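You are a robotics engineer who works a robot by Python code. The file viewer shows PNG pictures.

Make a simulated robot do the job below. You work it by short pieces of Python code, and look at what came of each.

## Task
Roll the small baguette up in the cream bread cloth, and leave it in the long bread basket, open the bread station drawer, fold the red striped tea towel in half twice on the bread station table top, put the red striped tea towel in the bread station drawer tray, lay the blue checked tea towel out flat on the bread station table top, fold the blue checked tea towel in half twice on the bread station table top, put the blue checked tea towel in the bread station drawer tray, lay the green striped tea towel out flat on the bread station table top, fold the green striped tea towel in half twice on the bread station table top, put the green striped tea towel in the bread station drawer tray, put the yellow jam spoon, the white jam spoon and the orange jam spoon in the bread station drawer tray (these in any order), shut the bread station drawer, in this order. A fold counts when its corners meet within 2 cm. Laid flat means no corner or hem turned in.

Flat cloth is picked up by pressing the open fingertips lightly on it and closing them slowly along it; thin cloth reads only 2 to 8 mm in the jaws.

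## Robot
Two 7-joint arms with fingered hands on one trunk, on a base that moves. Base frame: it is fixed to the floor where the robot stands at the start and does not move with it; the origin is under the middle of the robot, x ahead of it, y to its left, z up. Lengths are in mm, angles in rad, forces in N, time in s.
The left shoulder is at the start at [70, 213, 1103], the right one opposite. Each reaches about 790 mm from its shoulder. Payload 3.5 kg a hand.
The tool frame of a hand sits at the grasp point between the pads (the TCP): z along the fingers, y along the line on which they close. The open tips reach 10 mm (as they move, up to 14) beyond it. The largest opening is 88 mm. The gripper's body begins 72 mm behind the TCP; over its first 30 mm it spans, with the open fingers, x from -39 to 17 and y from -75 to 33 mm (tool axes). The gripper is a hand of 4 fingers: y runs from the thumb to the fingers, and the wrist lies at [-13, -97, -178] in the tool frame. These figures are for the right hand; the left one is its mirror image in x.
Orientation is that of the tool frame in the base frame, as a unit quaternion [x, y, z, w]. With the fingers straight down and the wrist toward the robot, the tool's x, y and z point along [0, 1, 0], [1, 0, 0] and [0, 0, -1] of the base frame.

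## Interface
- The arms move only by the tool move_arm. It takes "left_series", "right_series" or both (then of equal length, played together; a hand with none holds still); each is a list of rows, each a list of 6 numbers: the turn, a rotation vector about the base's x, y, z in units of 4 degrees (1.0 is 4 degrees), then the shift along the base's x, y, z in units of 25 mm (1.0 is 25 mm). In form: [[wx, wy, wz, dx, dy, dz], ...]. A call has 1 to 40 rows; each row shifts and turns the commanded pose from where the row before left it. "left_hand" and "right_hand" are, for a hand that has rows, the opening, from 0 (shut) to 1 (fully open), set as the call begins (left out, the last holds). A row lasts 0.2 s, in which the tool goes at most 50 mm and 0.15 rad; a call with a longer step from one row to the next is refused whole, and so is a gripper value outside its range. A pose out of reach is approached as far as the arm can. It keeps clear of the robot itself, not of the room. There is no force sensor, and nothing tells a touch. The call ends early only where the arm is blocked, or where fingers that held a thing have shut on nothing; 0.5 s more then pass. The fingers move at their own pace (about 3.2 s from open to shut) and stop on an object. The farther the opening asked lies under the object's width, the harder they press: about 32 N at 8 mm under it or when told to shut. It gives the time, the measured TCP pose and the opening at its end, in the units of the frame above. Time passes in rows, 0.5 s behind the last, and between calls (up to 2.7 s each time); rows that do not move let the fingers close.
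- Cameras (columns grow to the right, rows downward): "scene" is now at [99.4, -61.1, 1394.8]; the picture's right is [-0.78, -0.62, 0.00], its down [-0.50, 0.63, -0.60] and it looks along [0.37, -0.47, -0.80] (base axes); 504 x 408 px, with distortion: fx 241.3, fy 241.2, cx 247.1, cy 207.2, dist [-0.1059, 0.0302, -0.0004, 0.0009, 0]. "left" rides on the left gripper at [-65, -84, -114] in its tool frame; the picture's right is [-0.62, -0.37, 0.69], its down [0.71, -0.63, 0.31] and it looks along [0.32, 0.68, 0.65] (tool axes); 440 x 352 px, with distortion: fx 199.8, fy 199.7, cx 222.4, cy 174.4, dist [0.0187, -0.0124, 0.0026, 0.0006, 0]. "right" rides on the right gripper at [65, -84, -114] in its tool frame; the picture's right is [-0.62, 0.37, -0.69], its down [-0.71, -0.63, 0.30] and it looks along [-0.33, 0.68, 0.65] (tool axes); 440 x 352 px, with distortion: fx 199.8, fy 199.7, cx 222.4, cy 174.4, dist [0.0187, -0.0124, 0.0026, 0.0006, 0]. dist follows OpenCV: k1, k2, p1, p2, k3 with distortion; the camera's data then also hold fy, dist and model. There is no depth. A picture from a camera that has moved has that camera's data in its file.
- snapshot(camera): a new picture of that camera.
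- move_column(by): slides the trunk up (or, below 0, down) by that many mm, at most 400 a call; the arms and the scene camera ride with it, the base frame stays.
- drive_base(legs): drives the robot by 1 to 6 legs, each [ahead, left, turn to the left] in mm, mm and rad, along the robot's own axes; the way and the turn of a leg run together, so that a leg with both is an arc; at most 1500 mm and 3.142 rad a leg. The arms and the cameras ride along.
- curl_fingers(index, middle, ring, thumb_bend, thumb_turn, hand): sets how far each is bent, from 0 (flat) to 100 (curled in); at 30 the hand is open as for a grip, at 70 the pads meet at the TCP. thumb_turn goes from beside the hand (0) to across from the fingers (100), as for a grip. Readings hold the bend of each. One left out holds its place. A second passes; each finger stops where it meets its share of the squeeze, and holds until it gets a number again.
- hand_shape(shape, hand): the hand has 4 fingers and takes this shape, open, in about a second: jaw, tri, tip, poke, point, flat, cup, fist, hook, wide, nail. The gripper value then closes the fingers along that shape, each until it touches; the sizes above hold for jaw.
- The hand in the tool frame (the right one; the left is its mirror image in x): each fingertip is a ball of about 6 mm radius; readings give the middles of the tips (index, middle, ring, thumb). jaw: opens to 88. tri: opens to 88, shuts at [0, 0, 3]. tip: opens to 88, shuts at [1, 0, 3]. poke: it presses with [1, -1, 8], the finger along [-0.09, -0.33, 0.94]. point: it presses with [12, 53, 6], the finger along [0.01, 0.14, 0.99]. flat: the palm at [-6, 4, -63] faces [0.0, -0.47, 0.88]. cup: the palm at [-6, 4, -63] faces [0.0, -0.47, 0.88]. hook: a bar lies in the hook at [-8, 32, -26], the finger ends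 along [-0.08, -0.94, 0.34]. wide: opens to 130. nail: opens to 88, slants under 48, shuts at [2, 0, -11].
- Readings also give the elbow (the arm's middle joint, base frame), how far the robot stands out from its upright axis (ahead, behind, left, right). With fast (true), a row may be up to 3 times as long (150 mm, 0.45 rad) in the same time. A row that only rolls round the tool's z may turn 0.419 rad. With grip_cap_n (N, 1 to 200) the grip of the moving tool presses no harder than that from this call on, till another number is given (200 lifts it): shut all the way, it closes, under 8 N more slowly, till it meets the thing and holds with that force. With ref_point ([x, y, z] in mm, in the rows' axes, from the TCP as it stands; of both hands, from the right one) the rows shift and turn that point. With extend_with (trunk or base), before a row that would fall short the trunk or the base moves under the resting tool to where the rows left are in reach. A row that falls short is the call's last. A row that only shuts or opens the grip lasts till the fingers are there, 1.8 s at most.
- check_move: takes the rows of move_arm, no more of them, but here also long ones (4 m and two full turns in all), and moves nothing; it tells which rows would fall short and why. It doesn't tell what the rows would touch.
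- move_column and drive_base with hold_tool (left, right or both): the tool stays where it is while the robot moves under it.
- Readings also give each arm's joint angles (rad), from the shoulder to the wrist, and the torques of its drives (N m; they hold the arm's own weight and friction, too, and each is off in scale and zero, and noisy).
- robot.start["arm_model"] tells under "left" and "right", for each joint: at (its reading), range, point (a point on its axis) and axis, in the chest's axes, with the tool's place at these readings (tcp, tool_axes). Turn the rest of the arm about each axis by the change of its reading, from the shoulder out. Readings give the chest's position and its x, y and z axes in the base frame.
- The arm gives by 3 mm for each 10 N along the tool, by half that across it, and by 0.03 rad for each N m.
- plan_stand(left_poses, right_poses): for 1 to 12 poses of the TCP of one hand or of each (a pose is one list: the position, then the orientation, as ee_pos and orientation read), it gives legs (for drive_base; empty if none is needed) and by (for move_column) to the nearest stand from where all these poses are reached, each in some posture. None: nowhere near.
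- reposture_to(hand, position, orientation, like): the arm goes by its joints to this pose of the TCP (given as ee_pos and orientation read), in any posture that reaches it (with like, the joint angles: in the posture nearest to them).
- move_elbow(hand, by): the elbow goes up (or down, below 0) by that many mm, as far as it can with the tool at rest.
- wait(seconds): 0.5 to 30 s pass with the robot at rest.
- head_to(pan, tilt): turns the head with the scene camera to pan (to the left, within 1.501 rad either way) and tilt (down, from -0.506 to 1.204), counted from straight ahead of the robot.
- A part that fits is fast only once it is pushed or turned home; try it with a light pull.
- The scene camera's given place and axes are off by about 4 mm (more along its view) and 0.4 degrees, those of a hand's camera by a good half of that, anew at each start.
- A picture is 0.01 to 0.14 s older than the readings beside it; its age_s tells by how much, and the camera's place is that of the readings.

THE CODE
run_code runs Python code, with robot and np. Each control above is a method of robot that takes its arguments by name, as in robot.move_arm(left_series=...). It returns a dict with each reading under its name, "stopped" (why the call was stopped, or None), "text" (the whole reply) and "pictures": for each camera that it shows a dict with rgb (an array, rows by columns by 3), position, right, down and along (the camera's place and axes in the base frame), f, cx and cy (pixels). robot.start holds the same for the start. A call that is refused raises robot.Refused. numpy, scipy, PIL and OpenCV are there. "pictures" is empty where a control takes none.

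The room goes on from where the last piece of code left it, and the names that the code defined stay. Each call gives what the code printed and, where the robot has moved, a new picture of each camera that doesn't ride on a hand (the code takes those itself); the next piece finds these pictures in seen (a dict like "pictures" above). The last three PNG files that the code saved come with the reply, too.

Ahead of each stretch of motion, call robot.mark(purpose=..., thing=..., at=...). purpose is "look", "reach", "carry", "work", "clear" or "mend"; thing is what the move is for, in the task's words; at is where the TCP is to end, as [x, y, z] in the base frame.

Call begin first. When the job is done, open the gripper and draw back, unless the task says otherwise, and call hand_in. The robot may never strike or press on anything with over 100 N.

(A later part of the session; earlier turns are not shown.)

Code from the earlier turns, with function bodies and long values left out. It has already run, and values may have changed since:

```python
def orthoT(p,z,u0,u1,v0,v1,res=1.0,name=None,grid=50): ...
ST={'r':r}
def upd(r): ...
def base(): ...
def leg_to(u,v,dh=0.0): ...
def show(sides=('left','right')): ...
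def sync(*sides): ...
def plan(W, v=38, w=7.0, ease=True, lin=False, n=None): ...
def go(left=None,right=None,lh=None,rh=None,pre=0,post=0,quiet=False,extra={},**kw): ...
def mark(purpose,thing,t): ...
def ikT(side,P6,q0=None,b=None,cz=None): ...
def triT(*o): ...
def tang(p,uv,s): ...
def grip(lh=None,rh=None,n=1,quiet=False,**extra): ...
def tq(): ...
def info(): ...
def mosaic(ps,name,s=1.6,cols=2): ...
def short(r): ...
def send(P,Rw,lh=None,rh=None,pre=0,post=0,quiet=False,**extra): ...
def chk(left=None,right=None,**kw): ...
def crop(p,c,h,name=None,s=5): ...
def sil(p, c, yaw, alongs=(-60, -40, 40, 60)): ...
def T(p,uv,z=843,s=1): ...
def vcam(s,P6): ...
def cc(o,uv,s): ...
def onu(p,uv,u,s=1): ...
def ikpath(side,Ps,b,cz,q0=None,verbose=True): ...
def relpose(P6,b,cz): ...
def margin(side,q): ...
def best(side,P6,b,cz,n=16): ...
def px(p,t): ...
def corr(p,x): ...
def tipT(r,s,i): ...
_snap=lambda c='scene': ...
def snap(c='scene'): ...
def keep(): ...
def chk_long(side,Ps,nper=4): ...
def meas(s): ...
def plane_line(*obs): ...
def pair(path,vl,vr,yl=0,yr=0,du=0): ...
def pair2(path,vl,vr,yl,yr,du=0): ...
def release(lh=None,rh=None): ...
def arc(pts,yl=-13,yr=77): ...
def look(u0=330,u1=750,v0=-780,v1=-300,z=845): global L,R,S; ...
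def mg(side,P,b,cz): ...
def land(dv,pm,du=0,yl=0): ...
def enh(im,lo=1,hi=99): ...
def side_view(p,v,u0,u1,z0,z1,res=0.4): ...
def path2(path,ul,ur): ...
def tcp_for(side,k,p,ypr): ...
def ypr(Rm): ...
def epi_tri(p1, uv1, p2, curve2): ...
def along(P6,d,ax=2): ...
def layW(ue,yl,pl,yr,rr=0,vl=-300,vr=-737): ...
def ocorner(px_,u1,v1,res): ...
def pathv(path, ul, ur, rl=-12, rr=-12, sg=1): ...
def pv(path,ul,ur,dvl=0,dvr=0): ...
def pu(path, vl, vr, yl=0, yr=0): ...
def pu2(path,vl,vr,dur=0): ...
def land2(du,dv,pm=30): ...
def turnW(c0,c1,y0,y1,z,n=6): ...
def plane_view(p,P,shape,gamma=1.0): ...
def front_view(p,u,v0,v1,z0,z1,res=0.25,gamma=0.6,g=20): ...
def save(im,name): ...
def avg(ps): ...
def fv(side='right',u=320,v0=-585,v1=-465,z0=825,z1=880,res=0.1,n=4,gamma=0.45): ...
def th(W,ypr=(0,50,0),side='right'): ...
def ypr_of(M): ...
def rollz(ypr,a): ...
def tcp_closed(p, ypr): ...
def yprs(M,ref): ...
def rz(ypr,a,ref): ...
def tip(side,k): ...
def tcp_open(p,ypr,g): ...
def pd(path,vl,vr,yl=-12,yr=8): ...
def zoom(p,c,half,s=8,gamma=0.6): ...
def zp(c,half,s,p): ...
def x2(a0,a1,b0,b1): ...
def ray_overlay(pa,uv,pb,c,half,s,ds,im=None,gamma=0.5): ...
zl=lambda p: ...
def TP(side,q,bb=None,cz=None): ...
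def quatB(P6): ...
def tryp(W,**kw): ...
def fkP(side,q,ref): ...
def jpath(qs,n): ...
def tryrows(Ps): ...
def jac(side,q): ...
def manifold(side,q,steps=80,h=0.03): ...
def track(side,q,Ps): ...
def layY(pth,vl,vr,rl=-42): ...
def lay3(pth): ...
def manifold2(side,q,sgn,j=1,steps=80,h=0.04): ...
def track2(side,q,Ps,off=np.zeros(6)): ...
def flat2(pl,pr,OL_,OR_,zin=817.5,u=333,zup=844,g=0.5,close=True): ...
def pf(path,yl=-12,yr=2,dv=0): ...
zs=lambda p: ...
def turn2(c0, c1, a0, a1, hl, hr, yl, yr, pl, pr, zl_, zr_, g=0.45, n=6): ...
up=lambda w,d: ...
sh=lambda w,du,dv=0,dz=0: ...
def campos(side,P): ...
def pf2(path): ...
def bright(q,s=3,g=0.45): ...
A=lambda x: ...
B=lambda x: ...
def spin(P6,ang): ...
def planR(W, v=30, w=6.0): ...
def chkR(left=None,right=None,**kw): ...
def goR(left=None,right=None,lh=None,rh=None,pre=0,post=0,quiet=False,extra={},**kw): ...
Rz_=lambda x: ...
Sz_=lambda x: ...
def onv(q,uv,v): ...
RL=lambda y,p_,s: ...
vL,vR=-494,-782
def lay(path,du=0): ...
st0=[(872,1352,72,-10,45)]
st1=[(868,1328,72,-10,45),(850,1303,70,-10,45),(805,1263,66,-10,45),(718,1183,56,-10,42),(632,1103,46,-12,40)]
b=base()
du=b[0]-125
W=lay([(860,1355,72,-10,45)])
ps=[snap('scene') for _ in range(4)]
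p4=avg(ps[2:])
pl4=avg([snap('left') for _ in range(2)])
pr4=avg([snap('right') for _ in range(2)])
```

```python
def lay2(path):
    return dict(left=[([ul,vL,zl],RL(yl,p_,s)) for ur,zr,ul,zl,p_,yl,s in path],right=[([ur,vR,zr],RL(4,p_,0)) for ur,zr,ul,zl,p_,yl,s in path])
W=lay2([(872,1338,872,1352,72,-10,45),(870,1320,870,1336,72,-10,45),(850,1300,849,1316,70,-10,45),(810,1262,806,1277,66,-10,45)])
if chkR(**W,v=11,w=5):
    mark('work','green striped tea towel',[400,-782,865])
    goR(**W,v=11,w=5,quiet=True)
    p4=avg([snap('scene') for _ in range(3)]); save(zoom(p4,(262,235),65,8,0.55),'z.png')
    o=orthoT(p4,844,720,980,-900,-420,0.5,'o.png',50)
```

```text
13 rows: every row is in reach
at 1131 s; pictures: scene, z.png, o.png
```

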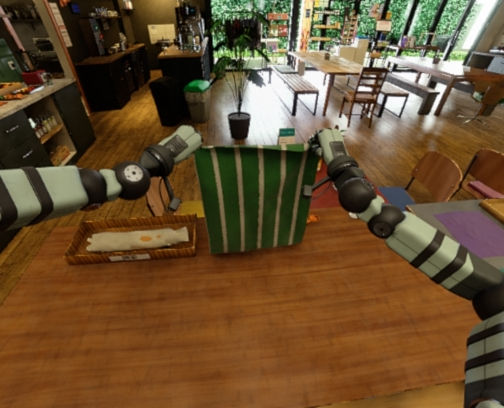

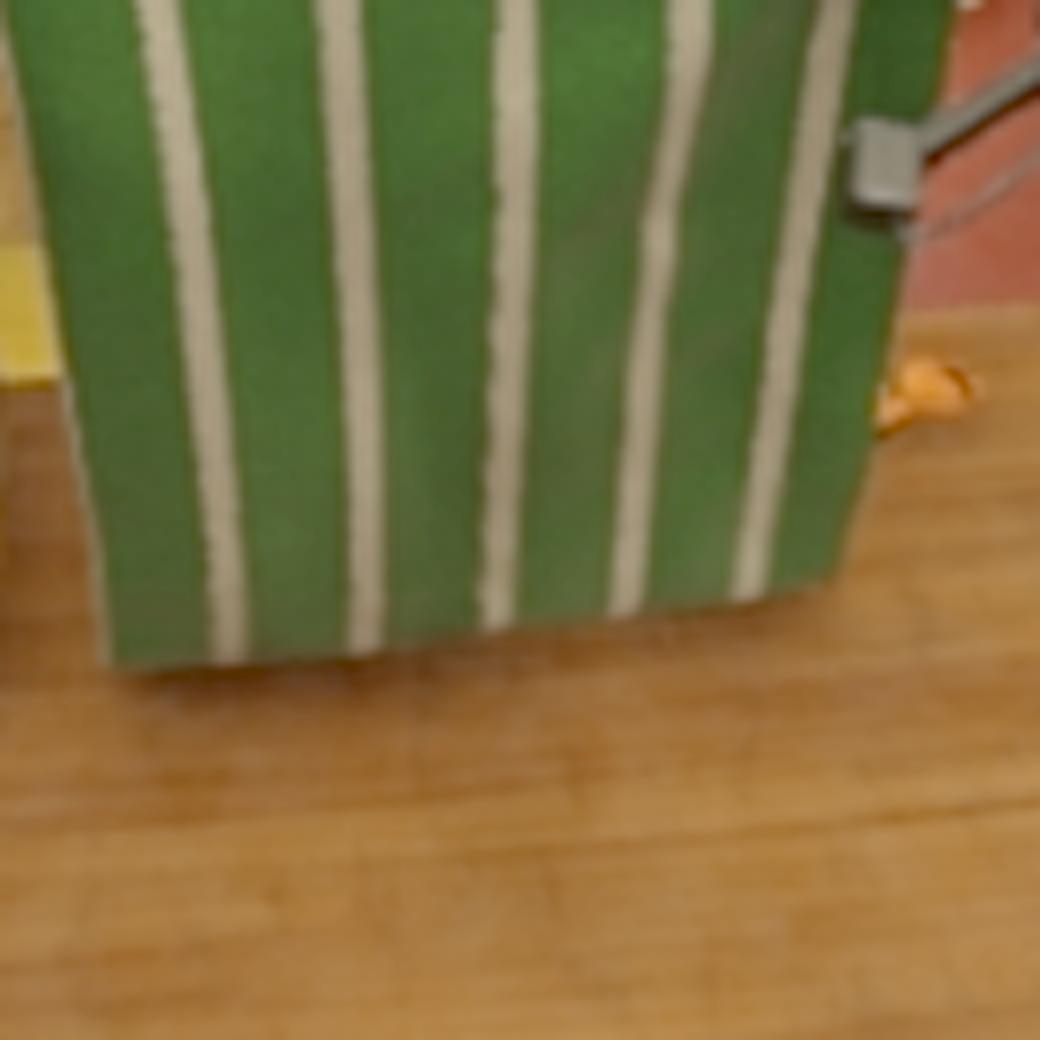

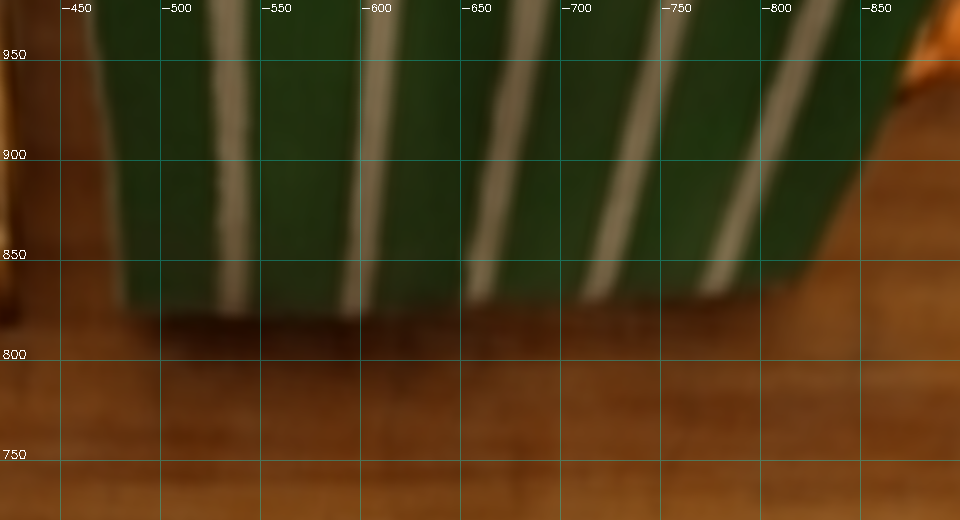

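```python
W=lay2([(726,1182,720,1194,56,-10,42),(640,1102,631,1111,46,-12,40)])
if chkR(**W,v=20,w=5):
    goR(**W,v=20,w=5,quiet=True)
    upd(robot.drive_base(legs=[leg_to(-105,-542)],hold_tool='both')); sync(); show()
    upd(robot.head_to(pan=0,tilt=0.92))
    print(ST['r']['left_fingertips'])
    p4=avg([snap('scene') for _ in range(3)]); save(zoom(p4,(275,140),70,7,0.55),'z.png')
    pl4=avg([snap('left') for _ in range(2)]); pr4=avg([snap('right') for _ in range(2)])
    save(np.hstack([bright(pl4,2,0.55),bright(pr4,2,0.55)]),'h.png')
```

```text
14 rows: every row is in reach
t 1140.2 stopped None base [ -99.17 -541.45   -0.01] chest z 1222.0
  left [ 631.9 -495.7 1111. ] ypr [-62.1  33.3  33.4] gap 0.0 bend [74.0, 100.0, 100.0, 70.0, 100.0] elbow [ 241. -277. 1327.] q [ 2.03  0.23  0.46  1.25 -0.38  0.2  -1.26]
  right [ 639.4 -783.1 1101.8] ypr [ 3.8 45.9  0.2] gap 0.0 bend [71.0, 71.0, 100.0, 70.0, 100.0] elbow [ 182. -952. 1159.] q [ 1.25  0.8   1.87  1.44  0.03  0.55 -1.76]
[[-4.1, -6.9, -1.2], [6.9, -0.6, -48.3], [21.3, -2.9, -54.5], [5.3, 3.8, 0.0]]
at 1142 s; pictures: scene, z.png, h.png
```

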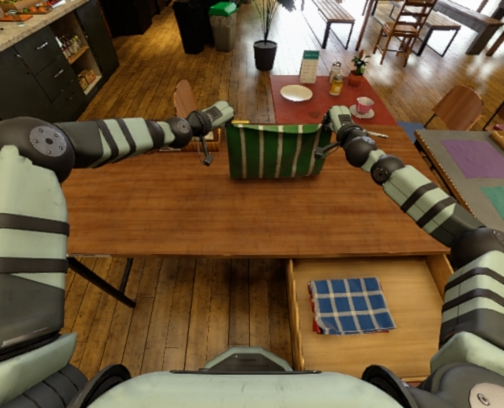

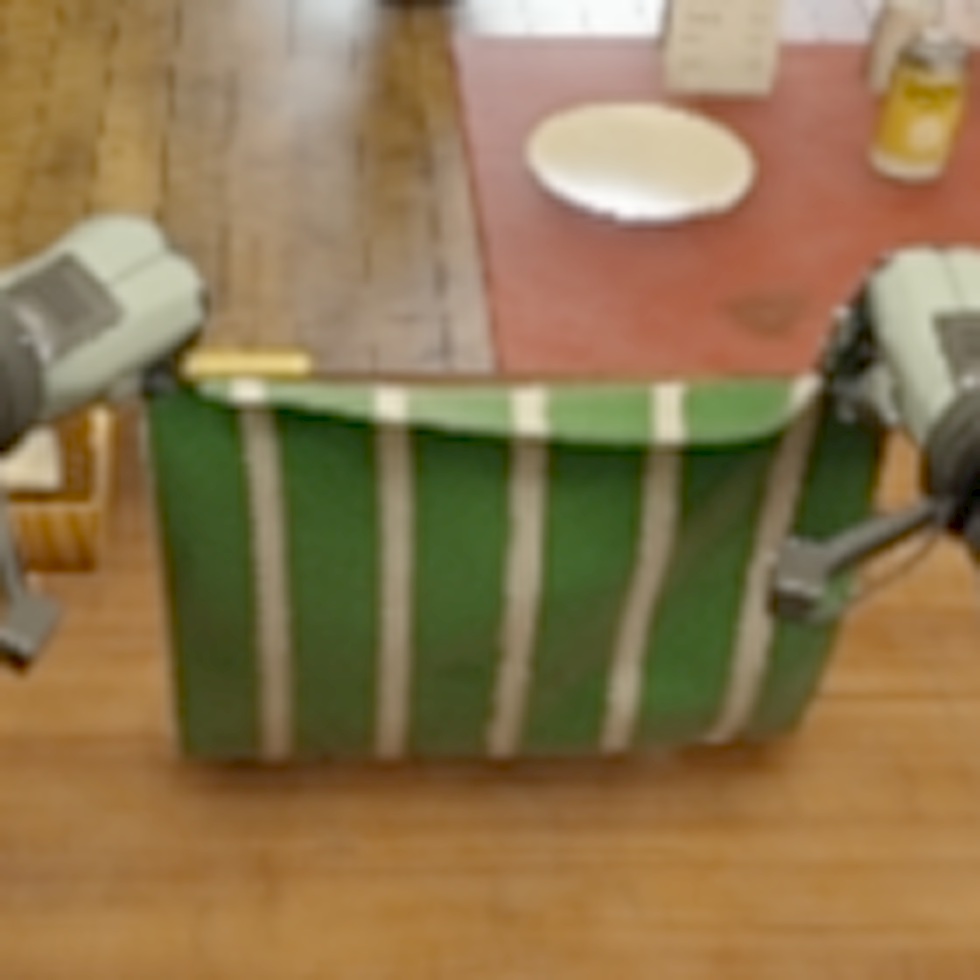

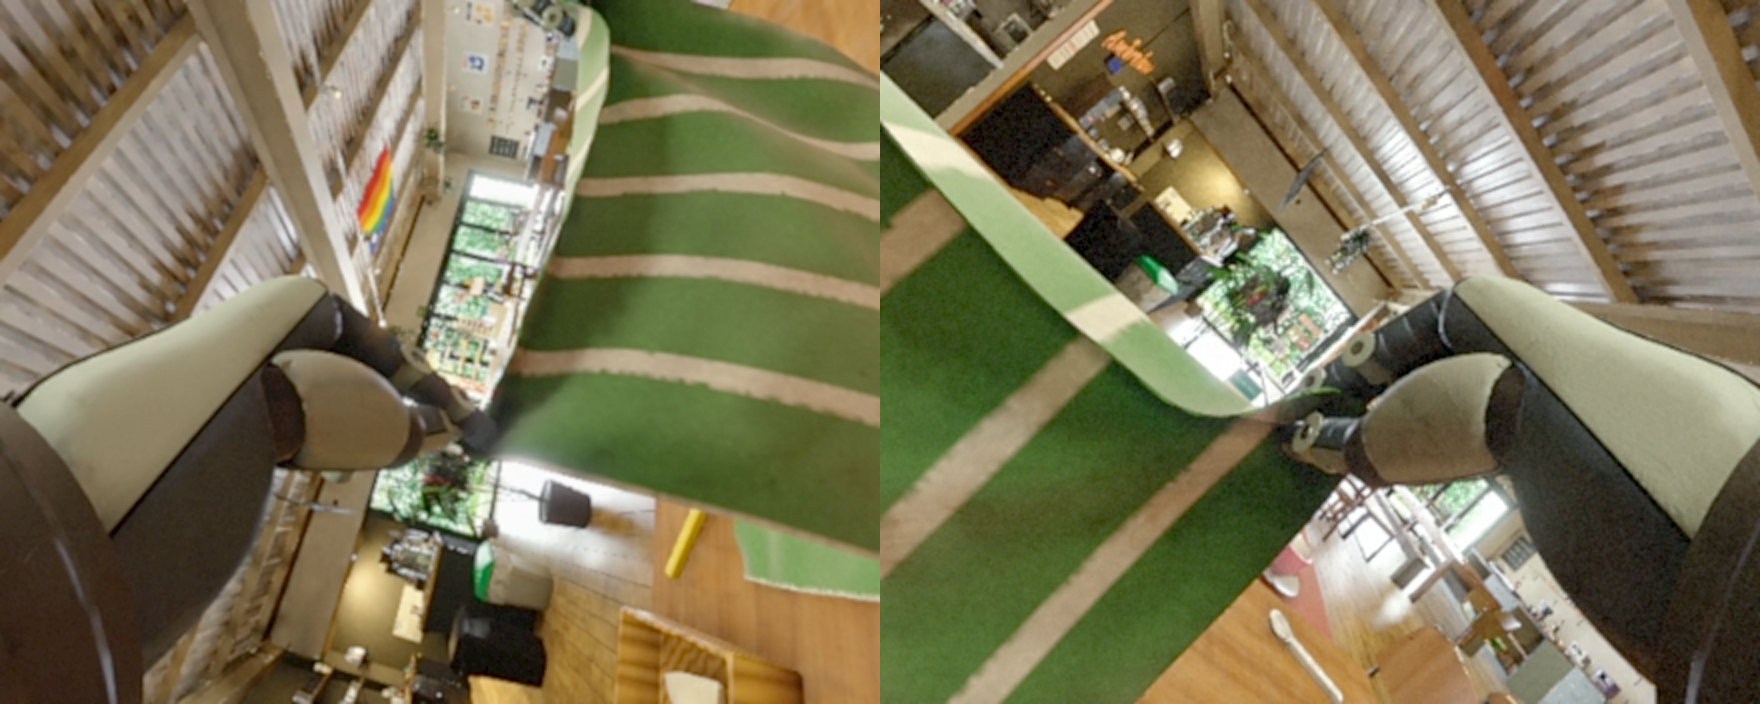

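```python
print('far-left corner',T(pl4,(373,289),844),' curve',T(p4,zp((275,140),70,7,(185,755)),852),T(p4,zp((275,140),70,7,(800,738)),852))
vL,vR=-495,-785
W=lay2([(556,1022,545,1028,42,-12,38),(478,945,464,948,38,-12,36),(425,895,409,896,36,-12,35)])
if chkR(**W,v=20,w=5):
    goR(**W,v=20,w=5)
    print(ST['r']['left_fingertips'])
    p4=avg([snap('scene') for _ in range(3)]); o=orthoT(p4,844,320,940,-900,-400,0.7,'o.png',50)
    pl4=avg([snap('left') for _ in range(2)]); pr4=avg([snap('right') for _ in range(2)])
    save(np.hstack([bright(pl4,2,0.55),bright(pr4,2,0.55)]),'h.png')
```

```text
far-left corner [ 866.7 -481.1  844. ]  curve [ 653.8 -491.8  852. ] [ 664.6 -825.9  852. ]
17 rows: every row is in reach
t 1146.0 stopped None base [ -99.17 -541.45   -0.01] chest z 1222.9
  left [ 408.6 -494.9  896. ] ypr [-53.   28.7  22.7] gap 0.0 bend [74.0, 100.0, 100.0, 70.0, 100.0] elbow [ 256. -255. 1231.] q [ 1.7   0.3   0.28  1.92 -0.94  0.82 -1.87]
  right [ 424.7 -784.7  895.1] ypr [ 4.  36.2  0.3] gap 0.0 bend [71.0, 71.0, 100.0, 70.0, 100.0] elbow [   77. -1005.  1102.] q [ 0.74  1.08  1.53  1.97 -0.75  0.66 -2.13]
   err left [-0.4  0.1  0.  -0.1 -0.   0. ]
   err right [-0.3  0.3  0.1  0.   0.2  0.3]
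[[-4.1, -6.9, -1.2], [6.9, -0.6, -48.3], [21.3, -2.9, -54.5], [5.3, 3.8, 0.0]]
at 1146 s; pictures: scene, o.png, h.png
```

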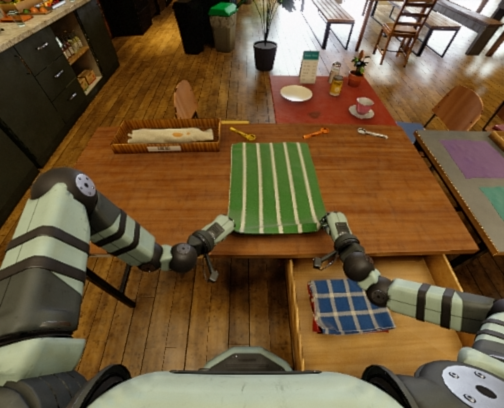

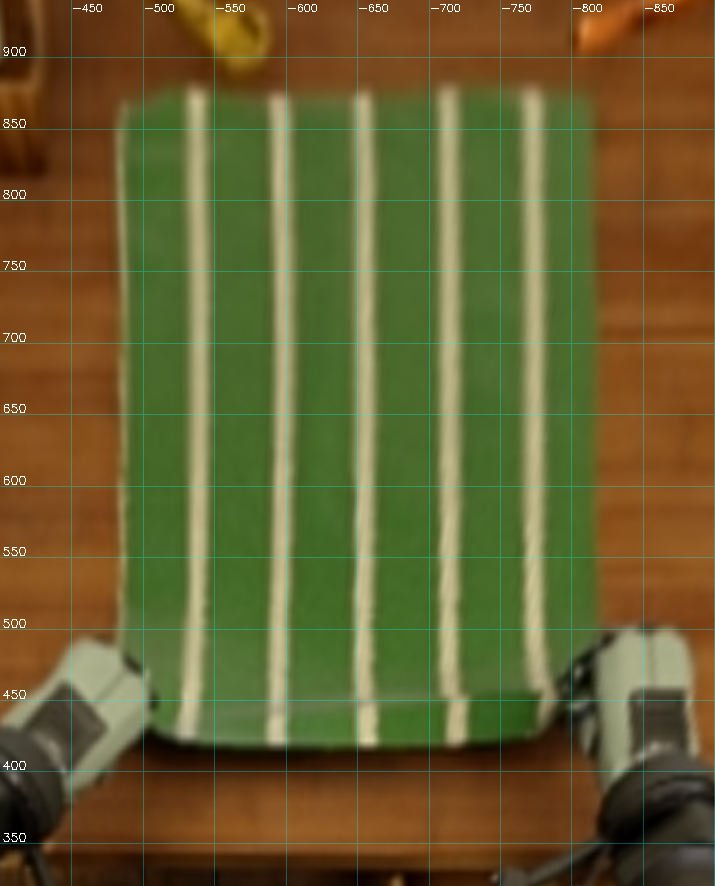

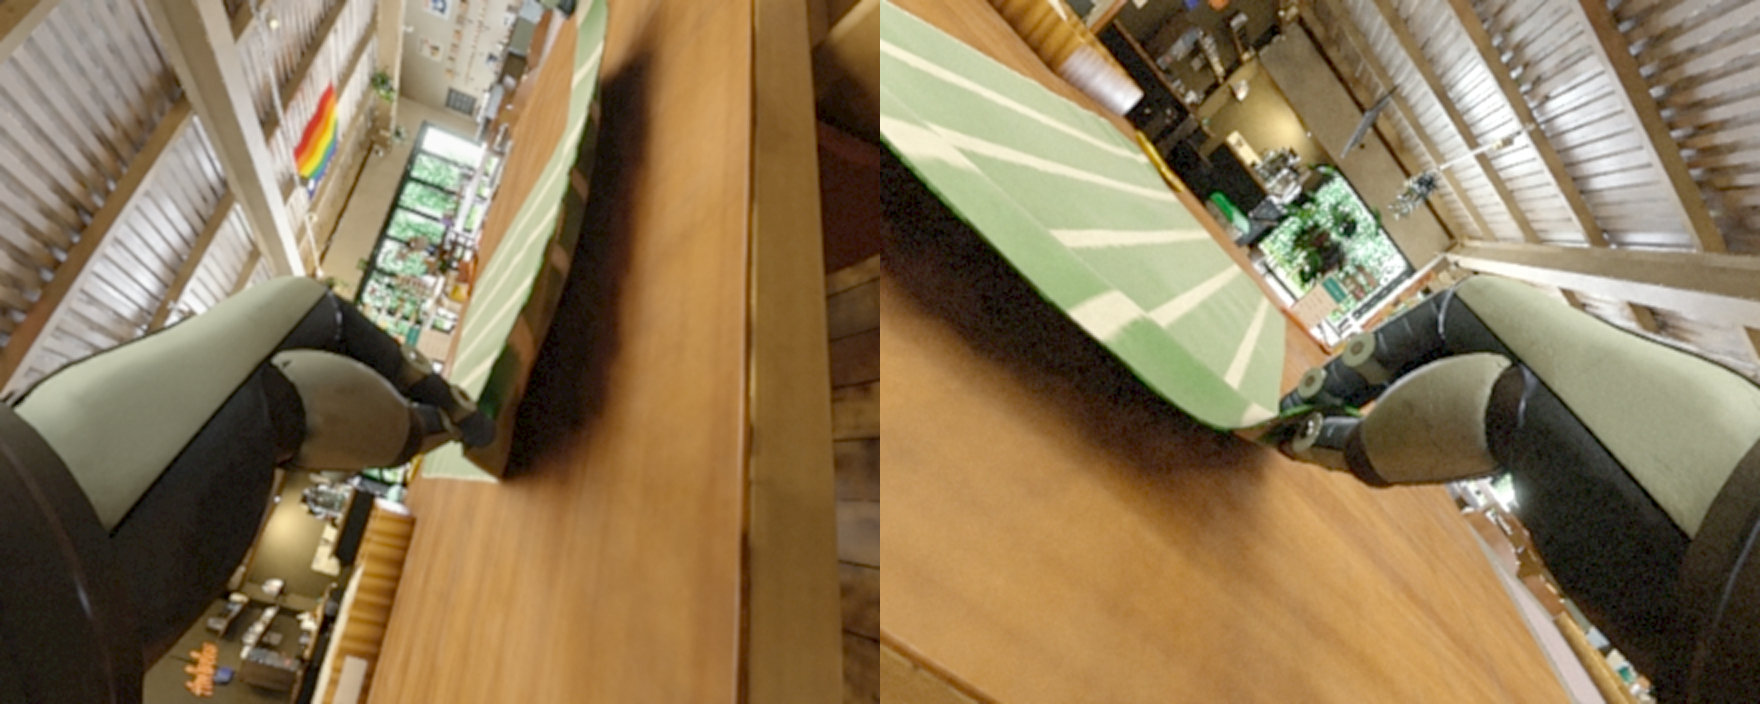

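```python
vL,vR=-492,-787
W=lay2([(392,884,376,884,25,-14,35)])
if chkR(**W,v=10,w=4):
    goR(**W,v=10,w=4)
    print(ST['r']['left_fingertips'])
    p4=avg([snap('scene') for _ in range(3)]); o=orthoT(p4,844,320,940,-900,-400,0.7,'o.png',50)
    pl4=avg([snap('left') for _ in range(2)]); pr4=avg([snap('right') for _ in range(2)])
    save(np.hstack([bright(pl4,2,0.55),bright(pr4,2,0.55)]),'h.png')
```

```text
5 rows: every row is in reach
t 1147.8 stopped None base [ -99.17 -541.45   -0.01] chest z 1222.9
  left [ 375.5 -492.2  883.7] ypr [-51.5  20.   15. ] gap 0.0 bend [74.0, 100.0, 100.0, 70.0, 100.0] elbow [ 253. -255. 1264.] q [ 1.81  0.29  0.29  2.02 -0.65  0.76 -1.6 ]
  right [ 392.  -787.   884.2] ypr [ 3.8 24.9  0. ] gap 0.0 bend [71.0, 70.0, 100.0, 70.0, 100.0] elbow [   67. -1019.  1127.] q [ 0.81  1.18  1.54  2.09 -0.44  0.8  -1.94]
   err left [-0.5 -0.2 -0.3  0.2 -0.3  0. ]
   err right [ 0.   0.   0.2 -0.2 -0.1  0. ]
[[-4.1, -6.9, -1.2], [6.9, -0.6, -48.3], [21.3, -2.9, -54.5], [5.3, 3.8, 0.0]]
at 1148 s; pictures: scene, o.png, h.png
```

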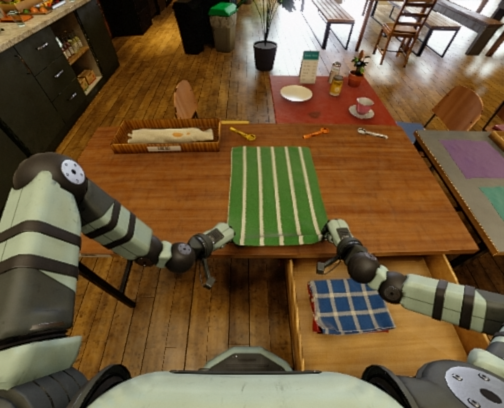

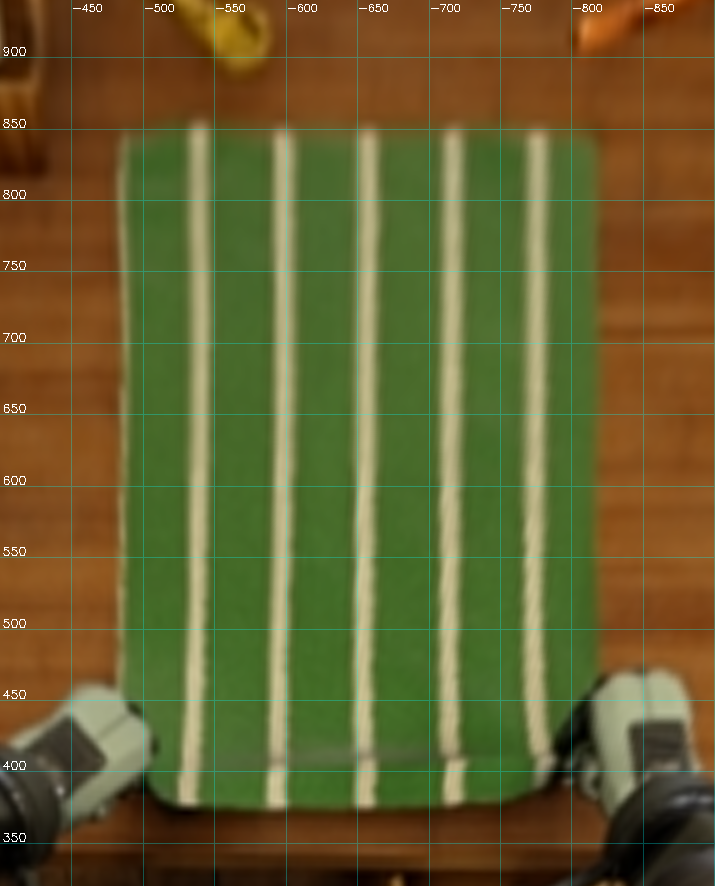

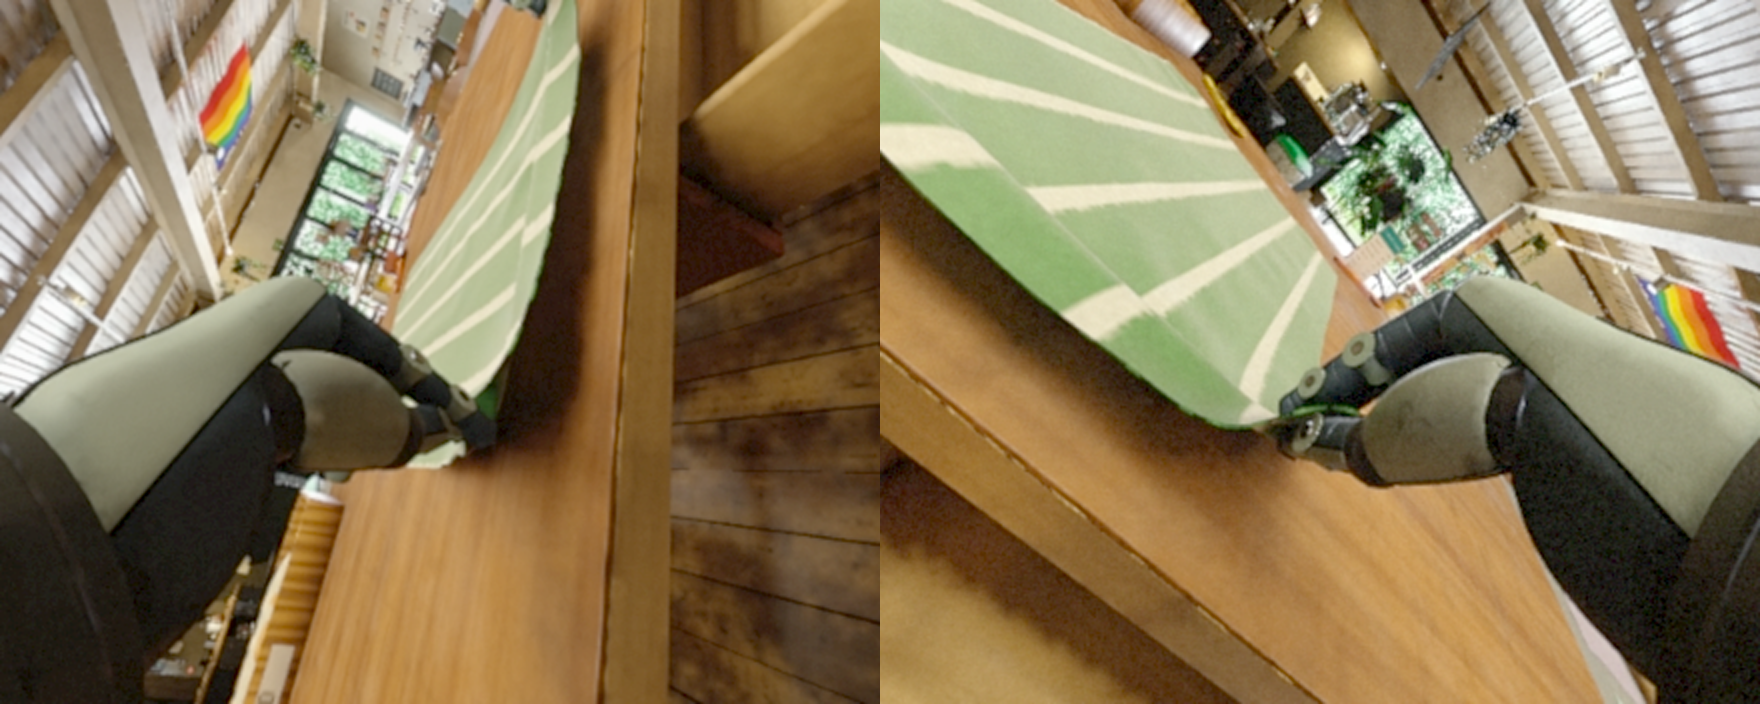

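```python
W=lay2([(392,864,376,864,24,-14,35)])
if chkR(**W,v=7,w=4):
    goR(**W,v=7,w=4)
    print(tip('left',0),tip('left',3),tip('right',0),tip('right',3))
    p4=avg([snap('scene') for _ in range(3)]); o=orthoT(p4,844,320,520,-900,-400,0.5,'o.png',50)
    pl4=avg([snap('left') for _ in range(2)]); pr4=avg([snap('right') for _ in range(2)])
    save(np.hstack([bright(pl4,2,0.55),bright(pr4,2,0.55)]),'h.png')
```

```text
4 rows: every row is in reach
t 1149.2 stopped None base [ -99.17 -541.45   -0.01] chest z 1221.7
  left [ 375.9 -491.7  863.7] ypr [-51.3  19.3  14.3] gap 0.0 bend [74.0, 100.0, 100.0, 70.0, 100.0] elbow [ 255. -259. 1248.] q [ 1.76  0.28  0.28  1.97 -0.65  0.74 -1.58]
  right [ 392.7 -786.7  863.9] ypr [ 3.9 23.8  0.2] gap 0.0 bend [71.0, 70.0, 100.0, 70.0, 100.0] elbow [   69. -1015.  1116.] q [ 0.77  1.15  1.56  2.04 -0.43  0.78 -1.93]
   err left [-0.1  0.3 -0.3  0.1 -0.1 -0. ]
   err right [ 0.7  0.3 -0.1 -0.1 -0.2  0.2]
[ 368.43 -489.29  861.56] [ 381.84 -490.99  866.19] [ 394.38 -778.9   861.08] [ 387.87 -786.66  858.18]
at 1149 s; pictures: scene, o.png, h.png
```

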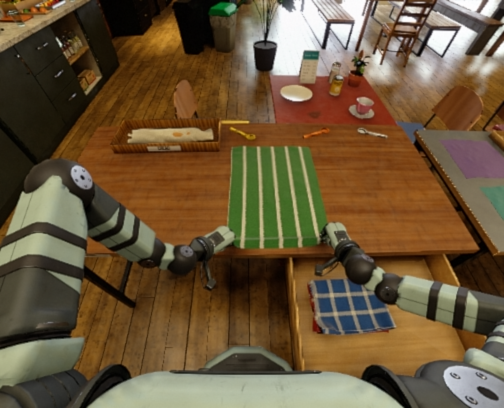

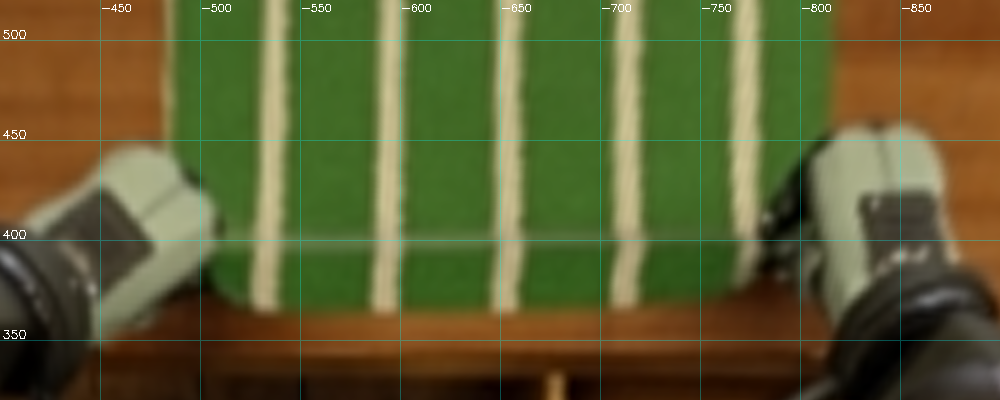

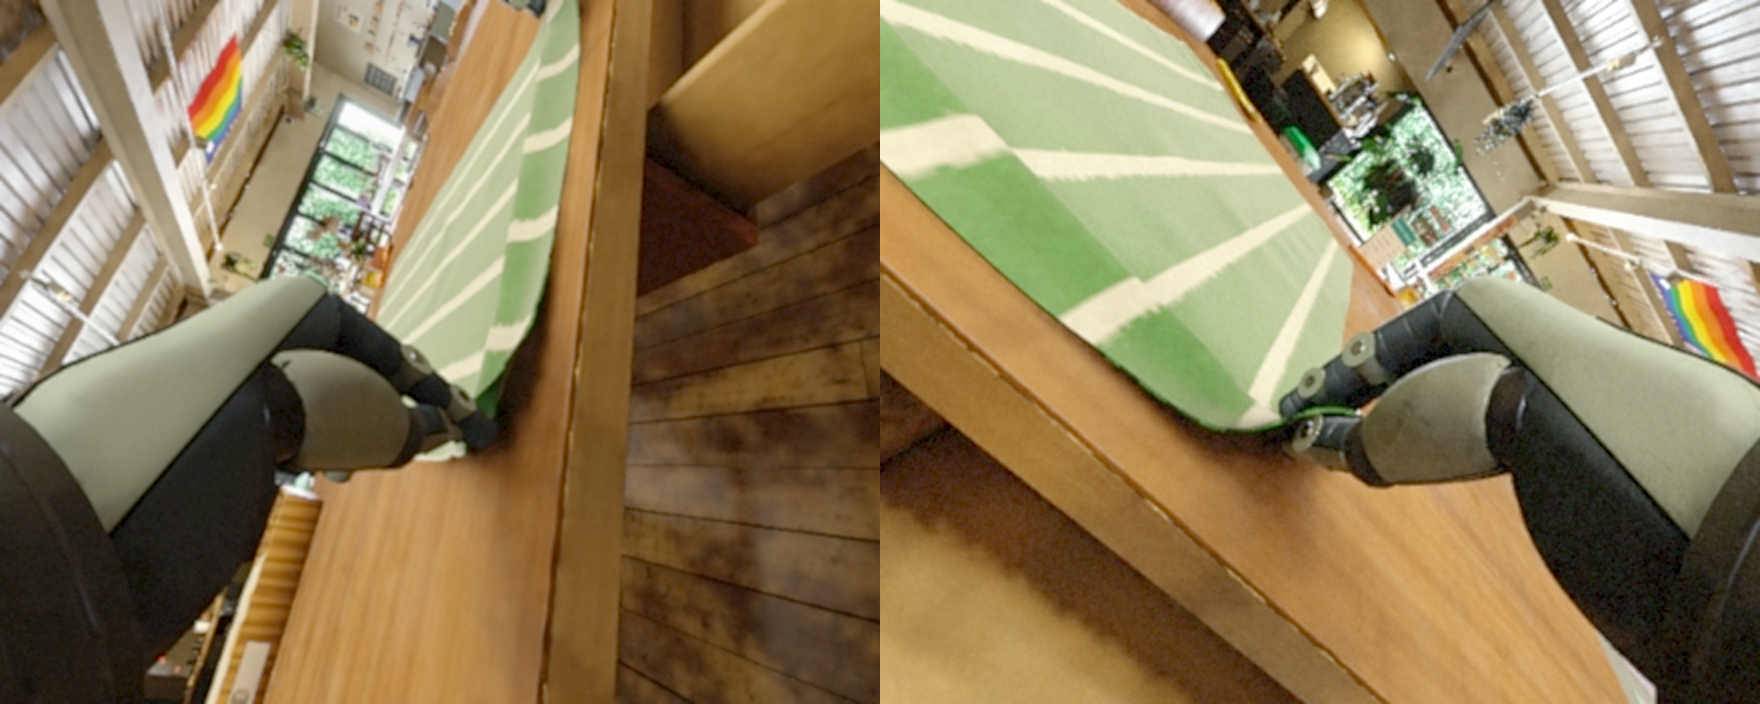

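```python
W=dict(left=[([356,-468,869],RL(-14,24,35))],right=[([376,-791,873],RL(4,24,0))])
P,Rw=planR(W,v=3.6,w=4)
print(len(Rw['left']))
if chkR(**W,v=3.6,w=4):
    mark('clear','green striped tea towel',[376,-791,900])
    goR(**W,v=3.6,w=4,lh=0.45,rh=0.7)
    print(ST['r']['left_fingertips'],tip('left',0),tip('left',3),tip('right',0),tip('right',3))
    p4=avg([snap('scene') for _ in range(3)]); o=orthoT(p4,844,320,520,-900,-400,0.5,'o.png',50)
    pl4=avg([snap('left') for _ in range(2)]); pr4=avg([snap('right') for _ in range(2)])
    save(np.hstack([bright(pl4,2,0.55),bright(pr4,2,0.55)]),'h.png')
```

```text
10
10 rows: every row is in reach
t 1151.8 stopped None base [ -99.17 -541.45   -0.01] chest z 1221.7
  left [ 356.3 -468.4  869.5] ypr [-51.3  19.3  14.3] gap 40.3 bend [52.0, 93.0, 95.0, 51.0, 100.0] elbow [ 249. -239. 1250.] q [ 1.77  0.34  0.21  2.06 -0.78  0.74 -1.72]
  right [ 377.  -790.5  873.5] ypr [ 3.9 23.9  0.1] gap 63.0 bend [42.0, 42.0, 95.0, 41.0, 99.0] elbow [   59. -1022.  1124.] q [ 0.76  1.2   1.54  2.11 -0.47  0.79 -1.96]
   err left [ 0.3 -0.4  0.5  0.1 -0.1 -0. ]
   err right [ 1.   0.5  0.5 -0.1 -0.1  0.1]
[[0.1, 25.1, 2.8], [6.1, -2.6, -39.4], [20.8, -5.2, -46.0], [0.2, -26.6, 2.0]] [ 372.31 -487.05  875.28] [ 341.59 -448.81  858.91] [ 411.33 -781.83  885.2 ] [ 343.69 -793.19  856.1 ]
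at 1152 s; pictures: scene, o.png, h.png
```

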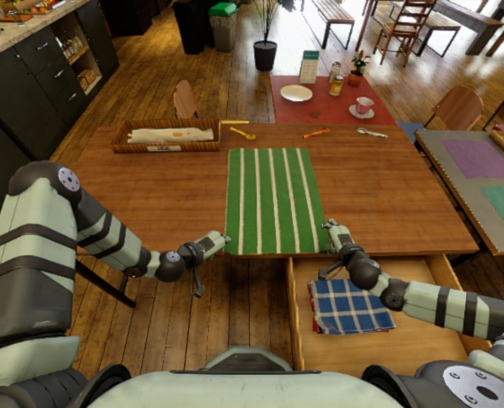

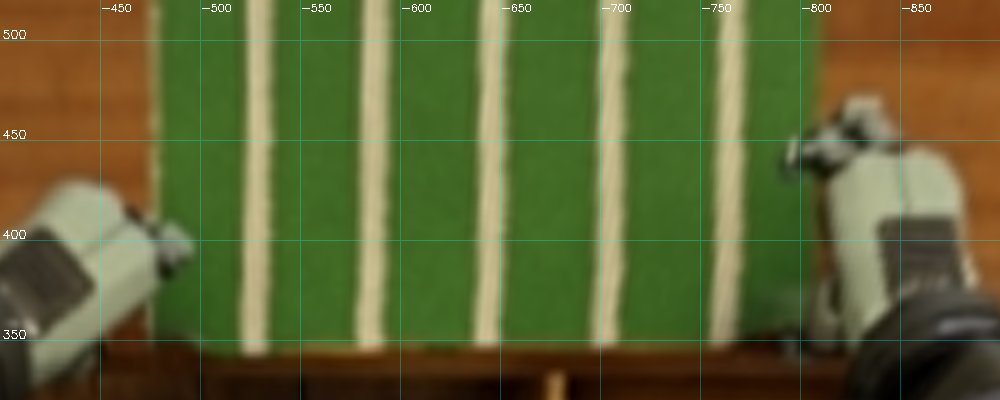

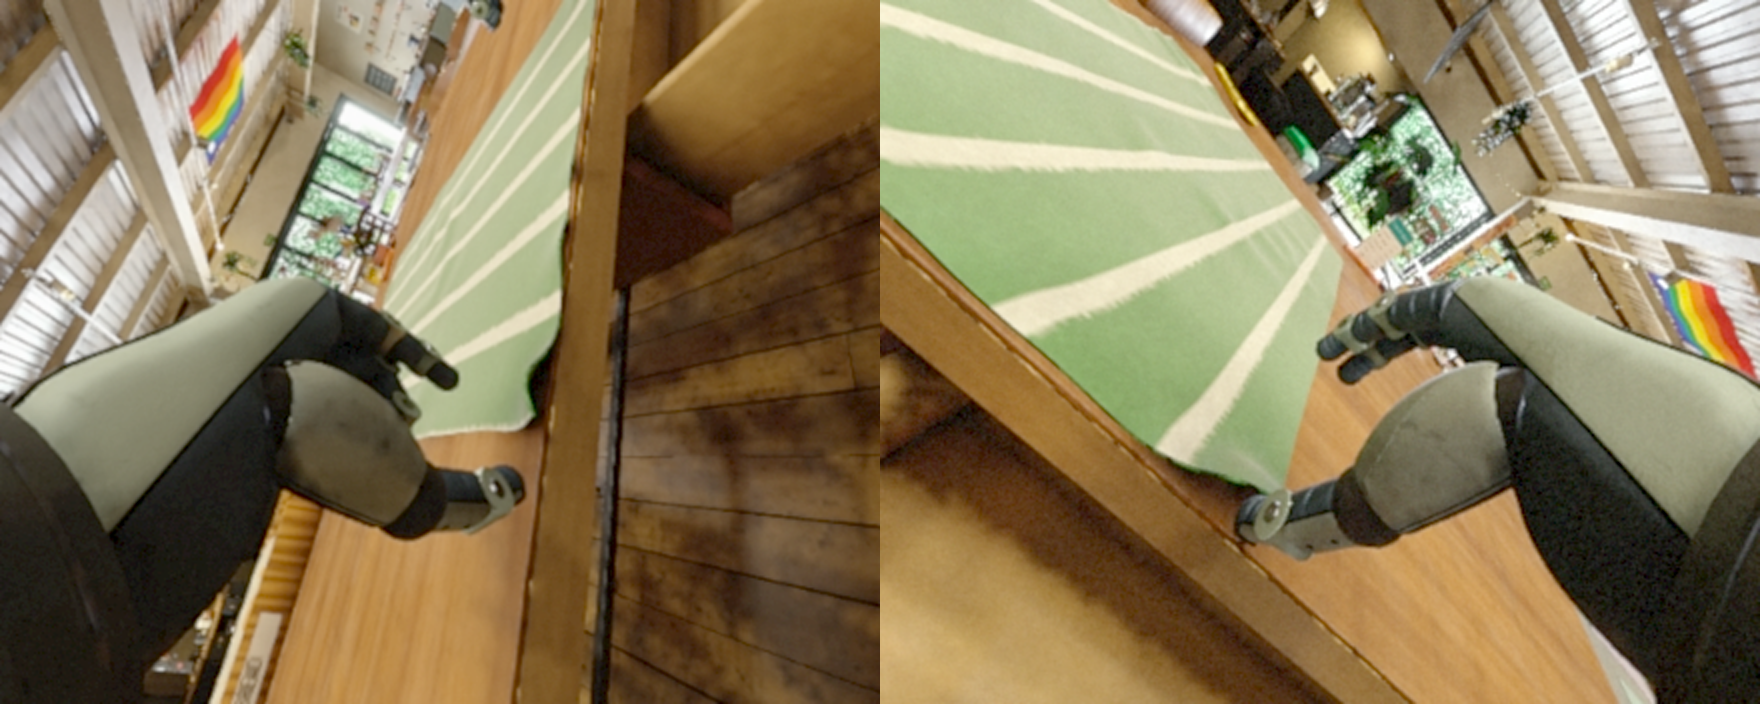

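```python
W=dict(left=[([350,-468,876],RL(-14,24,30)),([356,-480,900],RL(-13,25,15)),([385,-500,920],RL(-12,26,0))],right=[([360,-793,873],RL(4,24,0)),([358,-790,895],RL(4,25,0)),([388,-780,920],RL(4,26,0))])
if chkR(**W,v=14,w=6):
    goR(**W,v=14,w=6)
    upd(robot.wait(seconds=1.0))
    p4=avg([snap('scene') for _ in range(5)]); o=orthoT(p4,844,310,920,-880,-400,0.6,'o.png',50)
    pl4=avg([snap('left') for _ in range(3)]); pr4=avg([snap('right') for _ in range(3)])
    save(np.hstack([bright(pl4,2,0.6),bright(pr4,2,0.6)]),'h.png')
    save(np.hstack([orthoT(pl4,845,320,440,-600,-450,0.2,None,20),orthoT(pr4,845,320,440,-840,-690,0.2,None,20)]),'o2.png')
```

```text
8 rows: every row is in reach
t 1154.0 stopped None base [ -99.17 -541.45   -0.01] chest z 1222.8
  left [ 384.6 -500.4  919.9] ypr [-11.9  25.9   0.1] gap 40.3 bend [52.0, 93.0, 95.0, 51.0, 100.0] elbow [ 233. -201. 1188.] q [ 1.51  0.54  0.89  2.12 -0.29  1.29 -1.38]
  right [ 388.9 -780.4  920.4] ypr [ 4.1 25.8 -0.2] gap 63.0 bend [42.0, 42.0, 95.0, 41.0, 99.0] elbow [   64. -1025.  1140.] q [ 0.87  1.23  1.57  2.2  -0.37  0.88 -1.91]
   err left [-0.4 -0.4 -0.1  0.1 -0.1  0.1]
   err right [ 0.9 -0.4  0.4  0.1 -0.2 -0.2]
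at 1155 s; pictures: scene, o.png, h.png, o2.png
```

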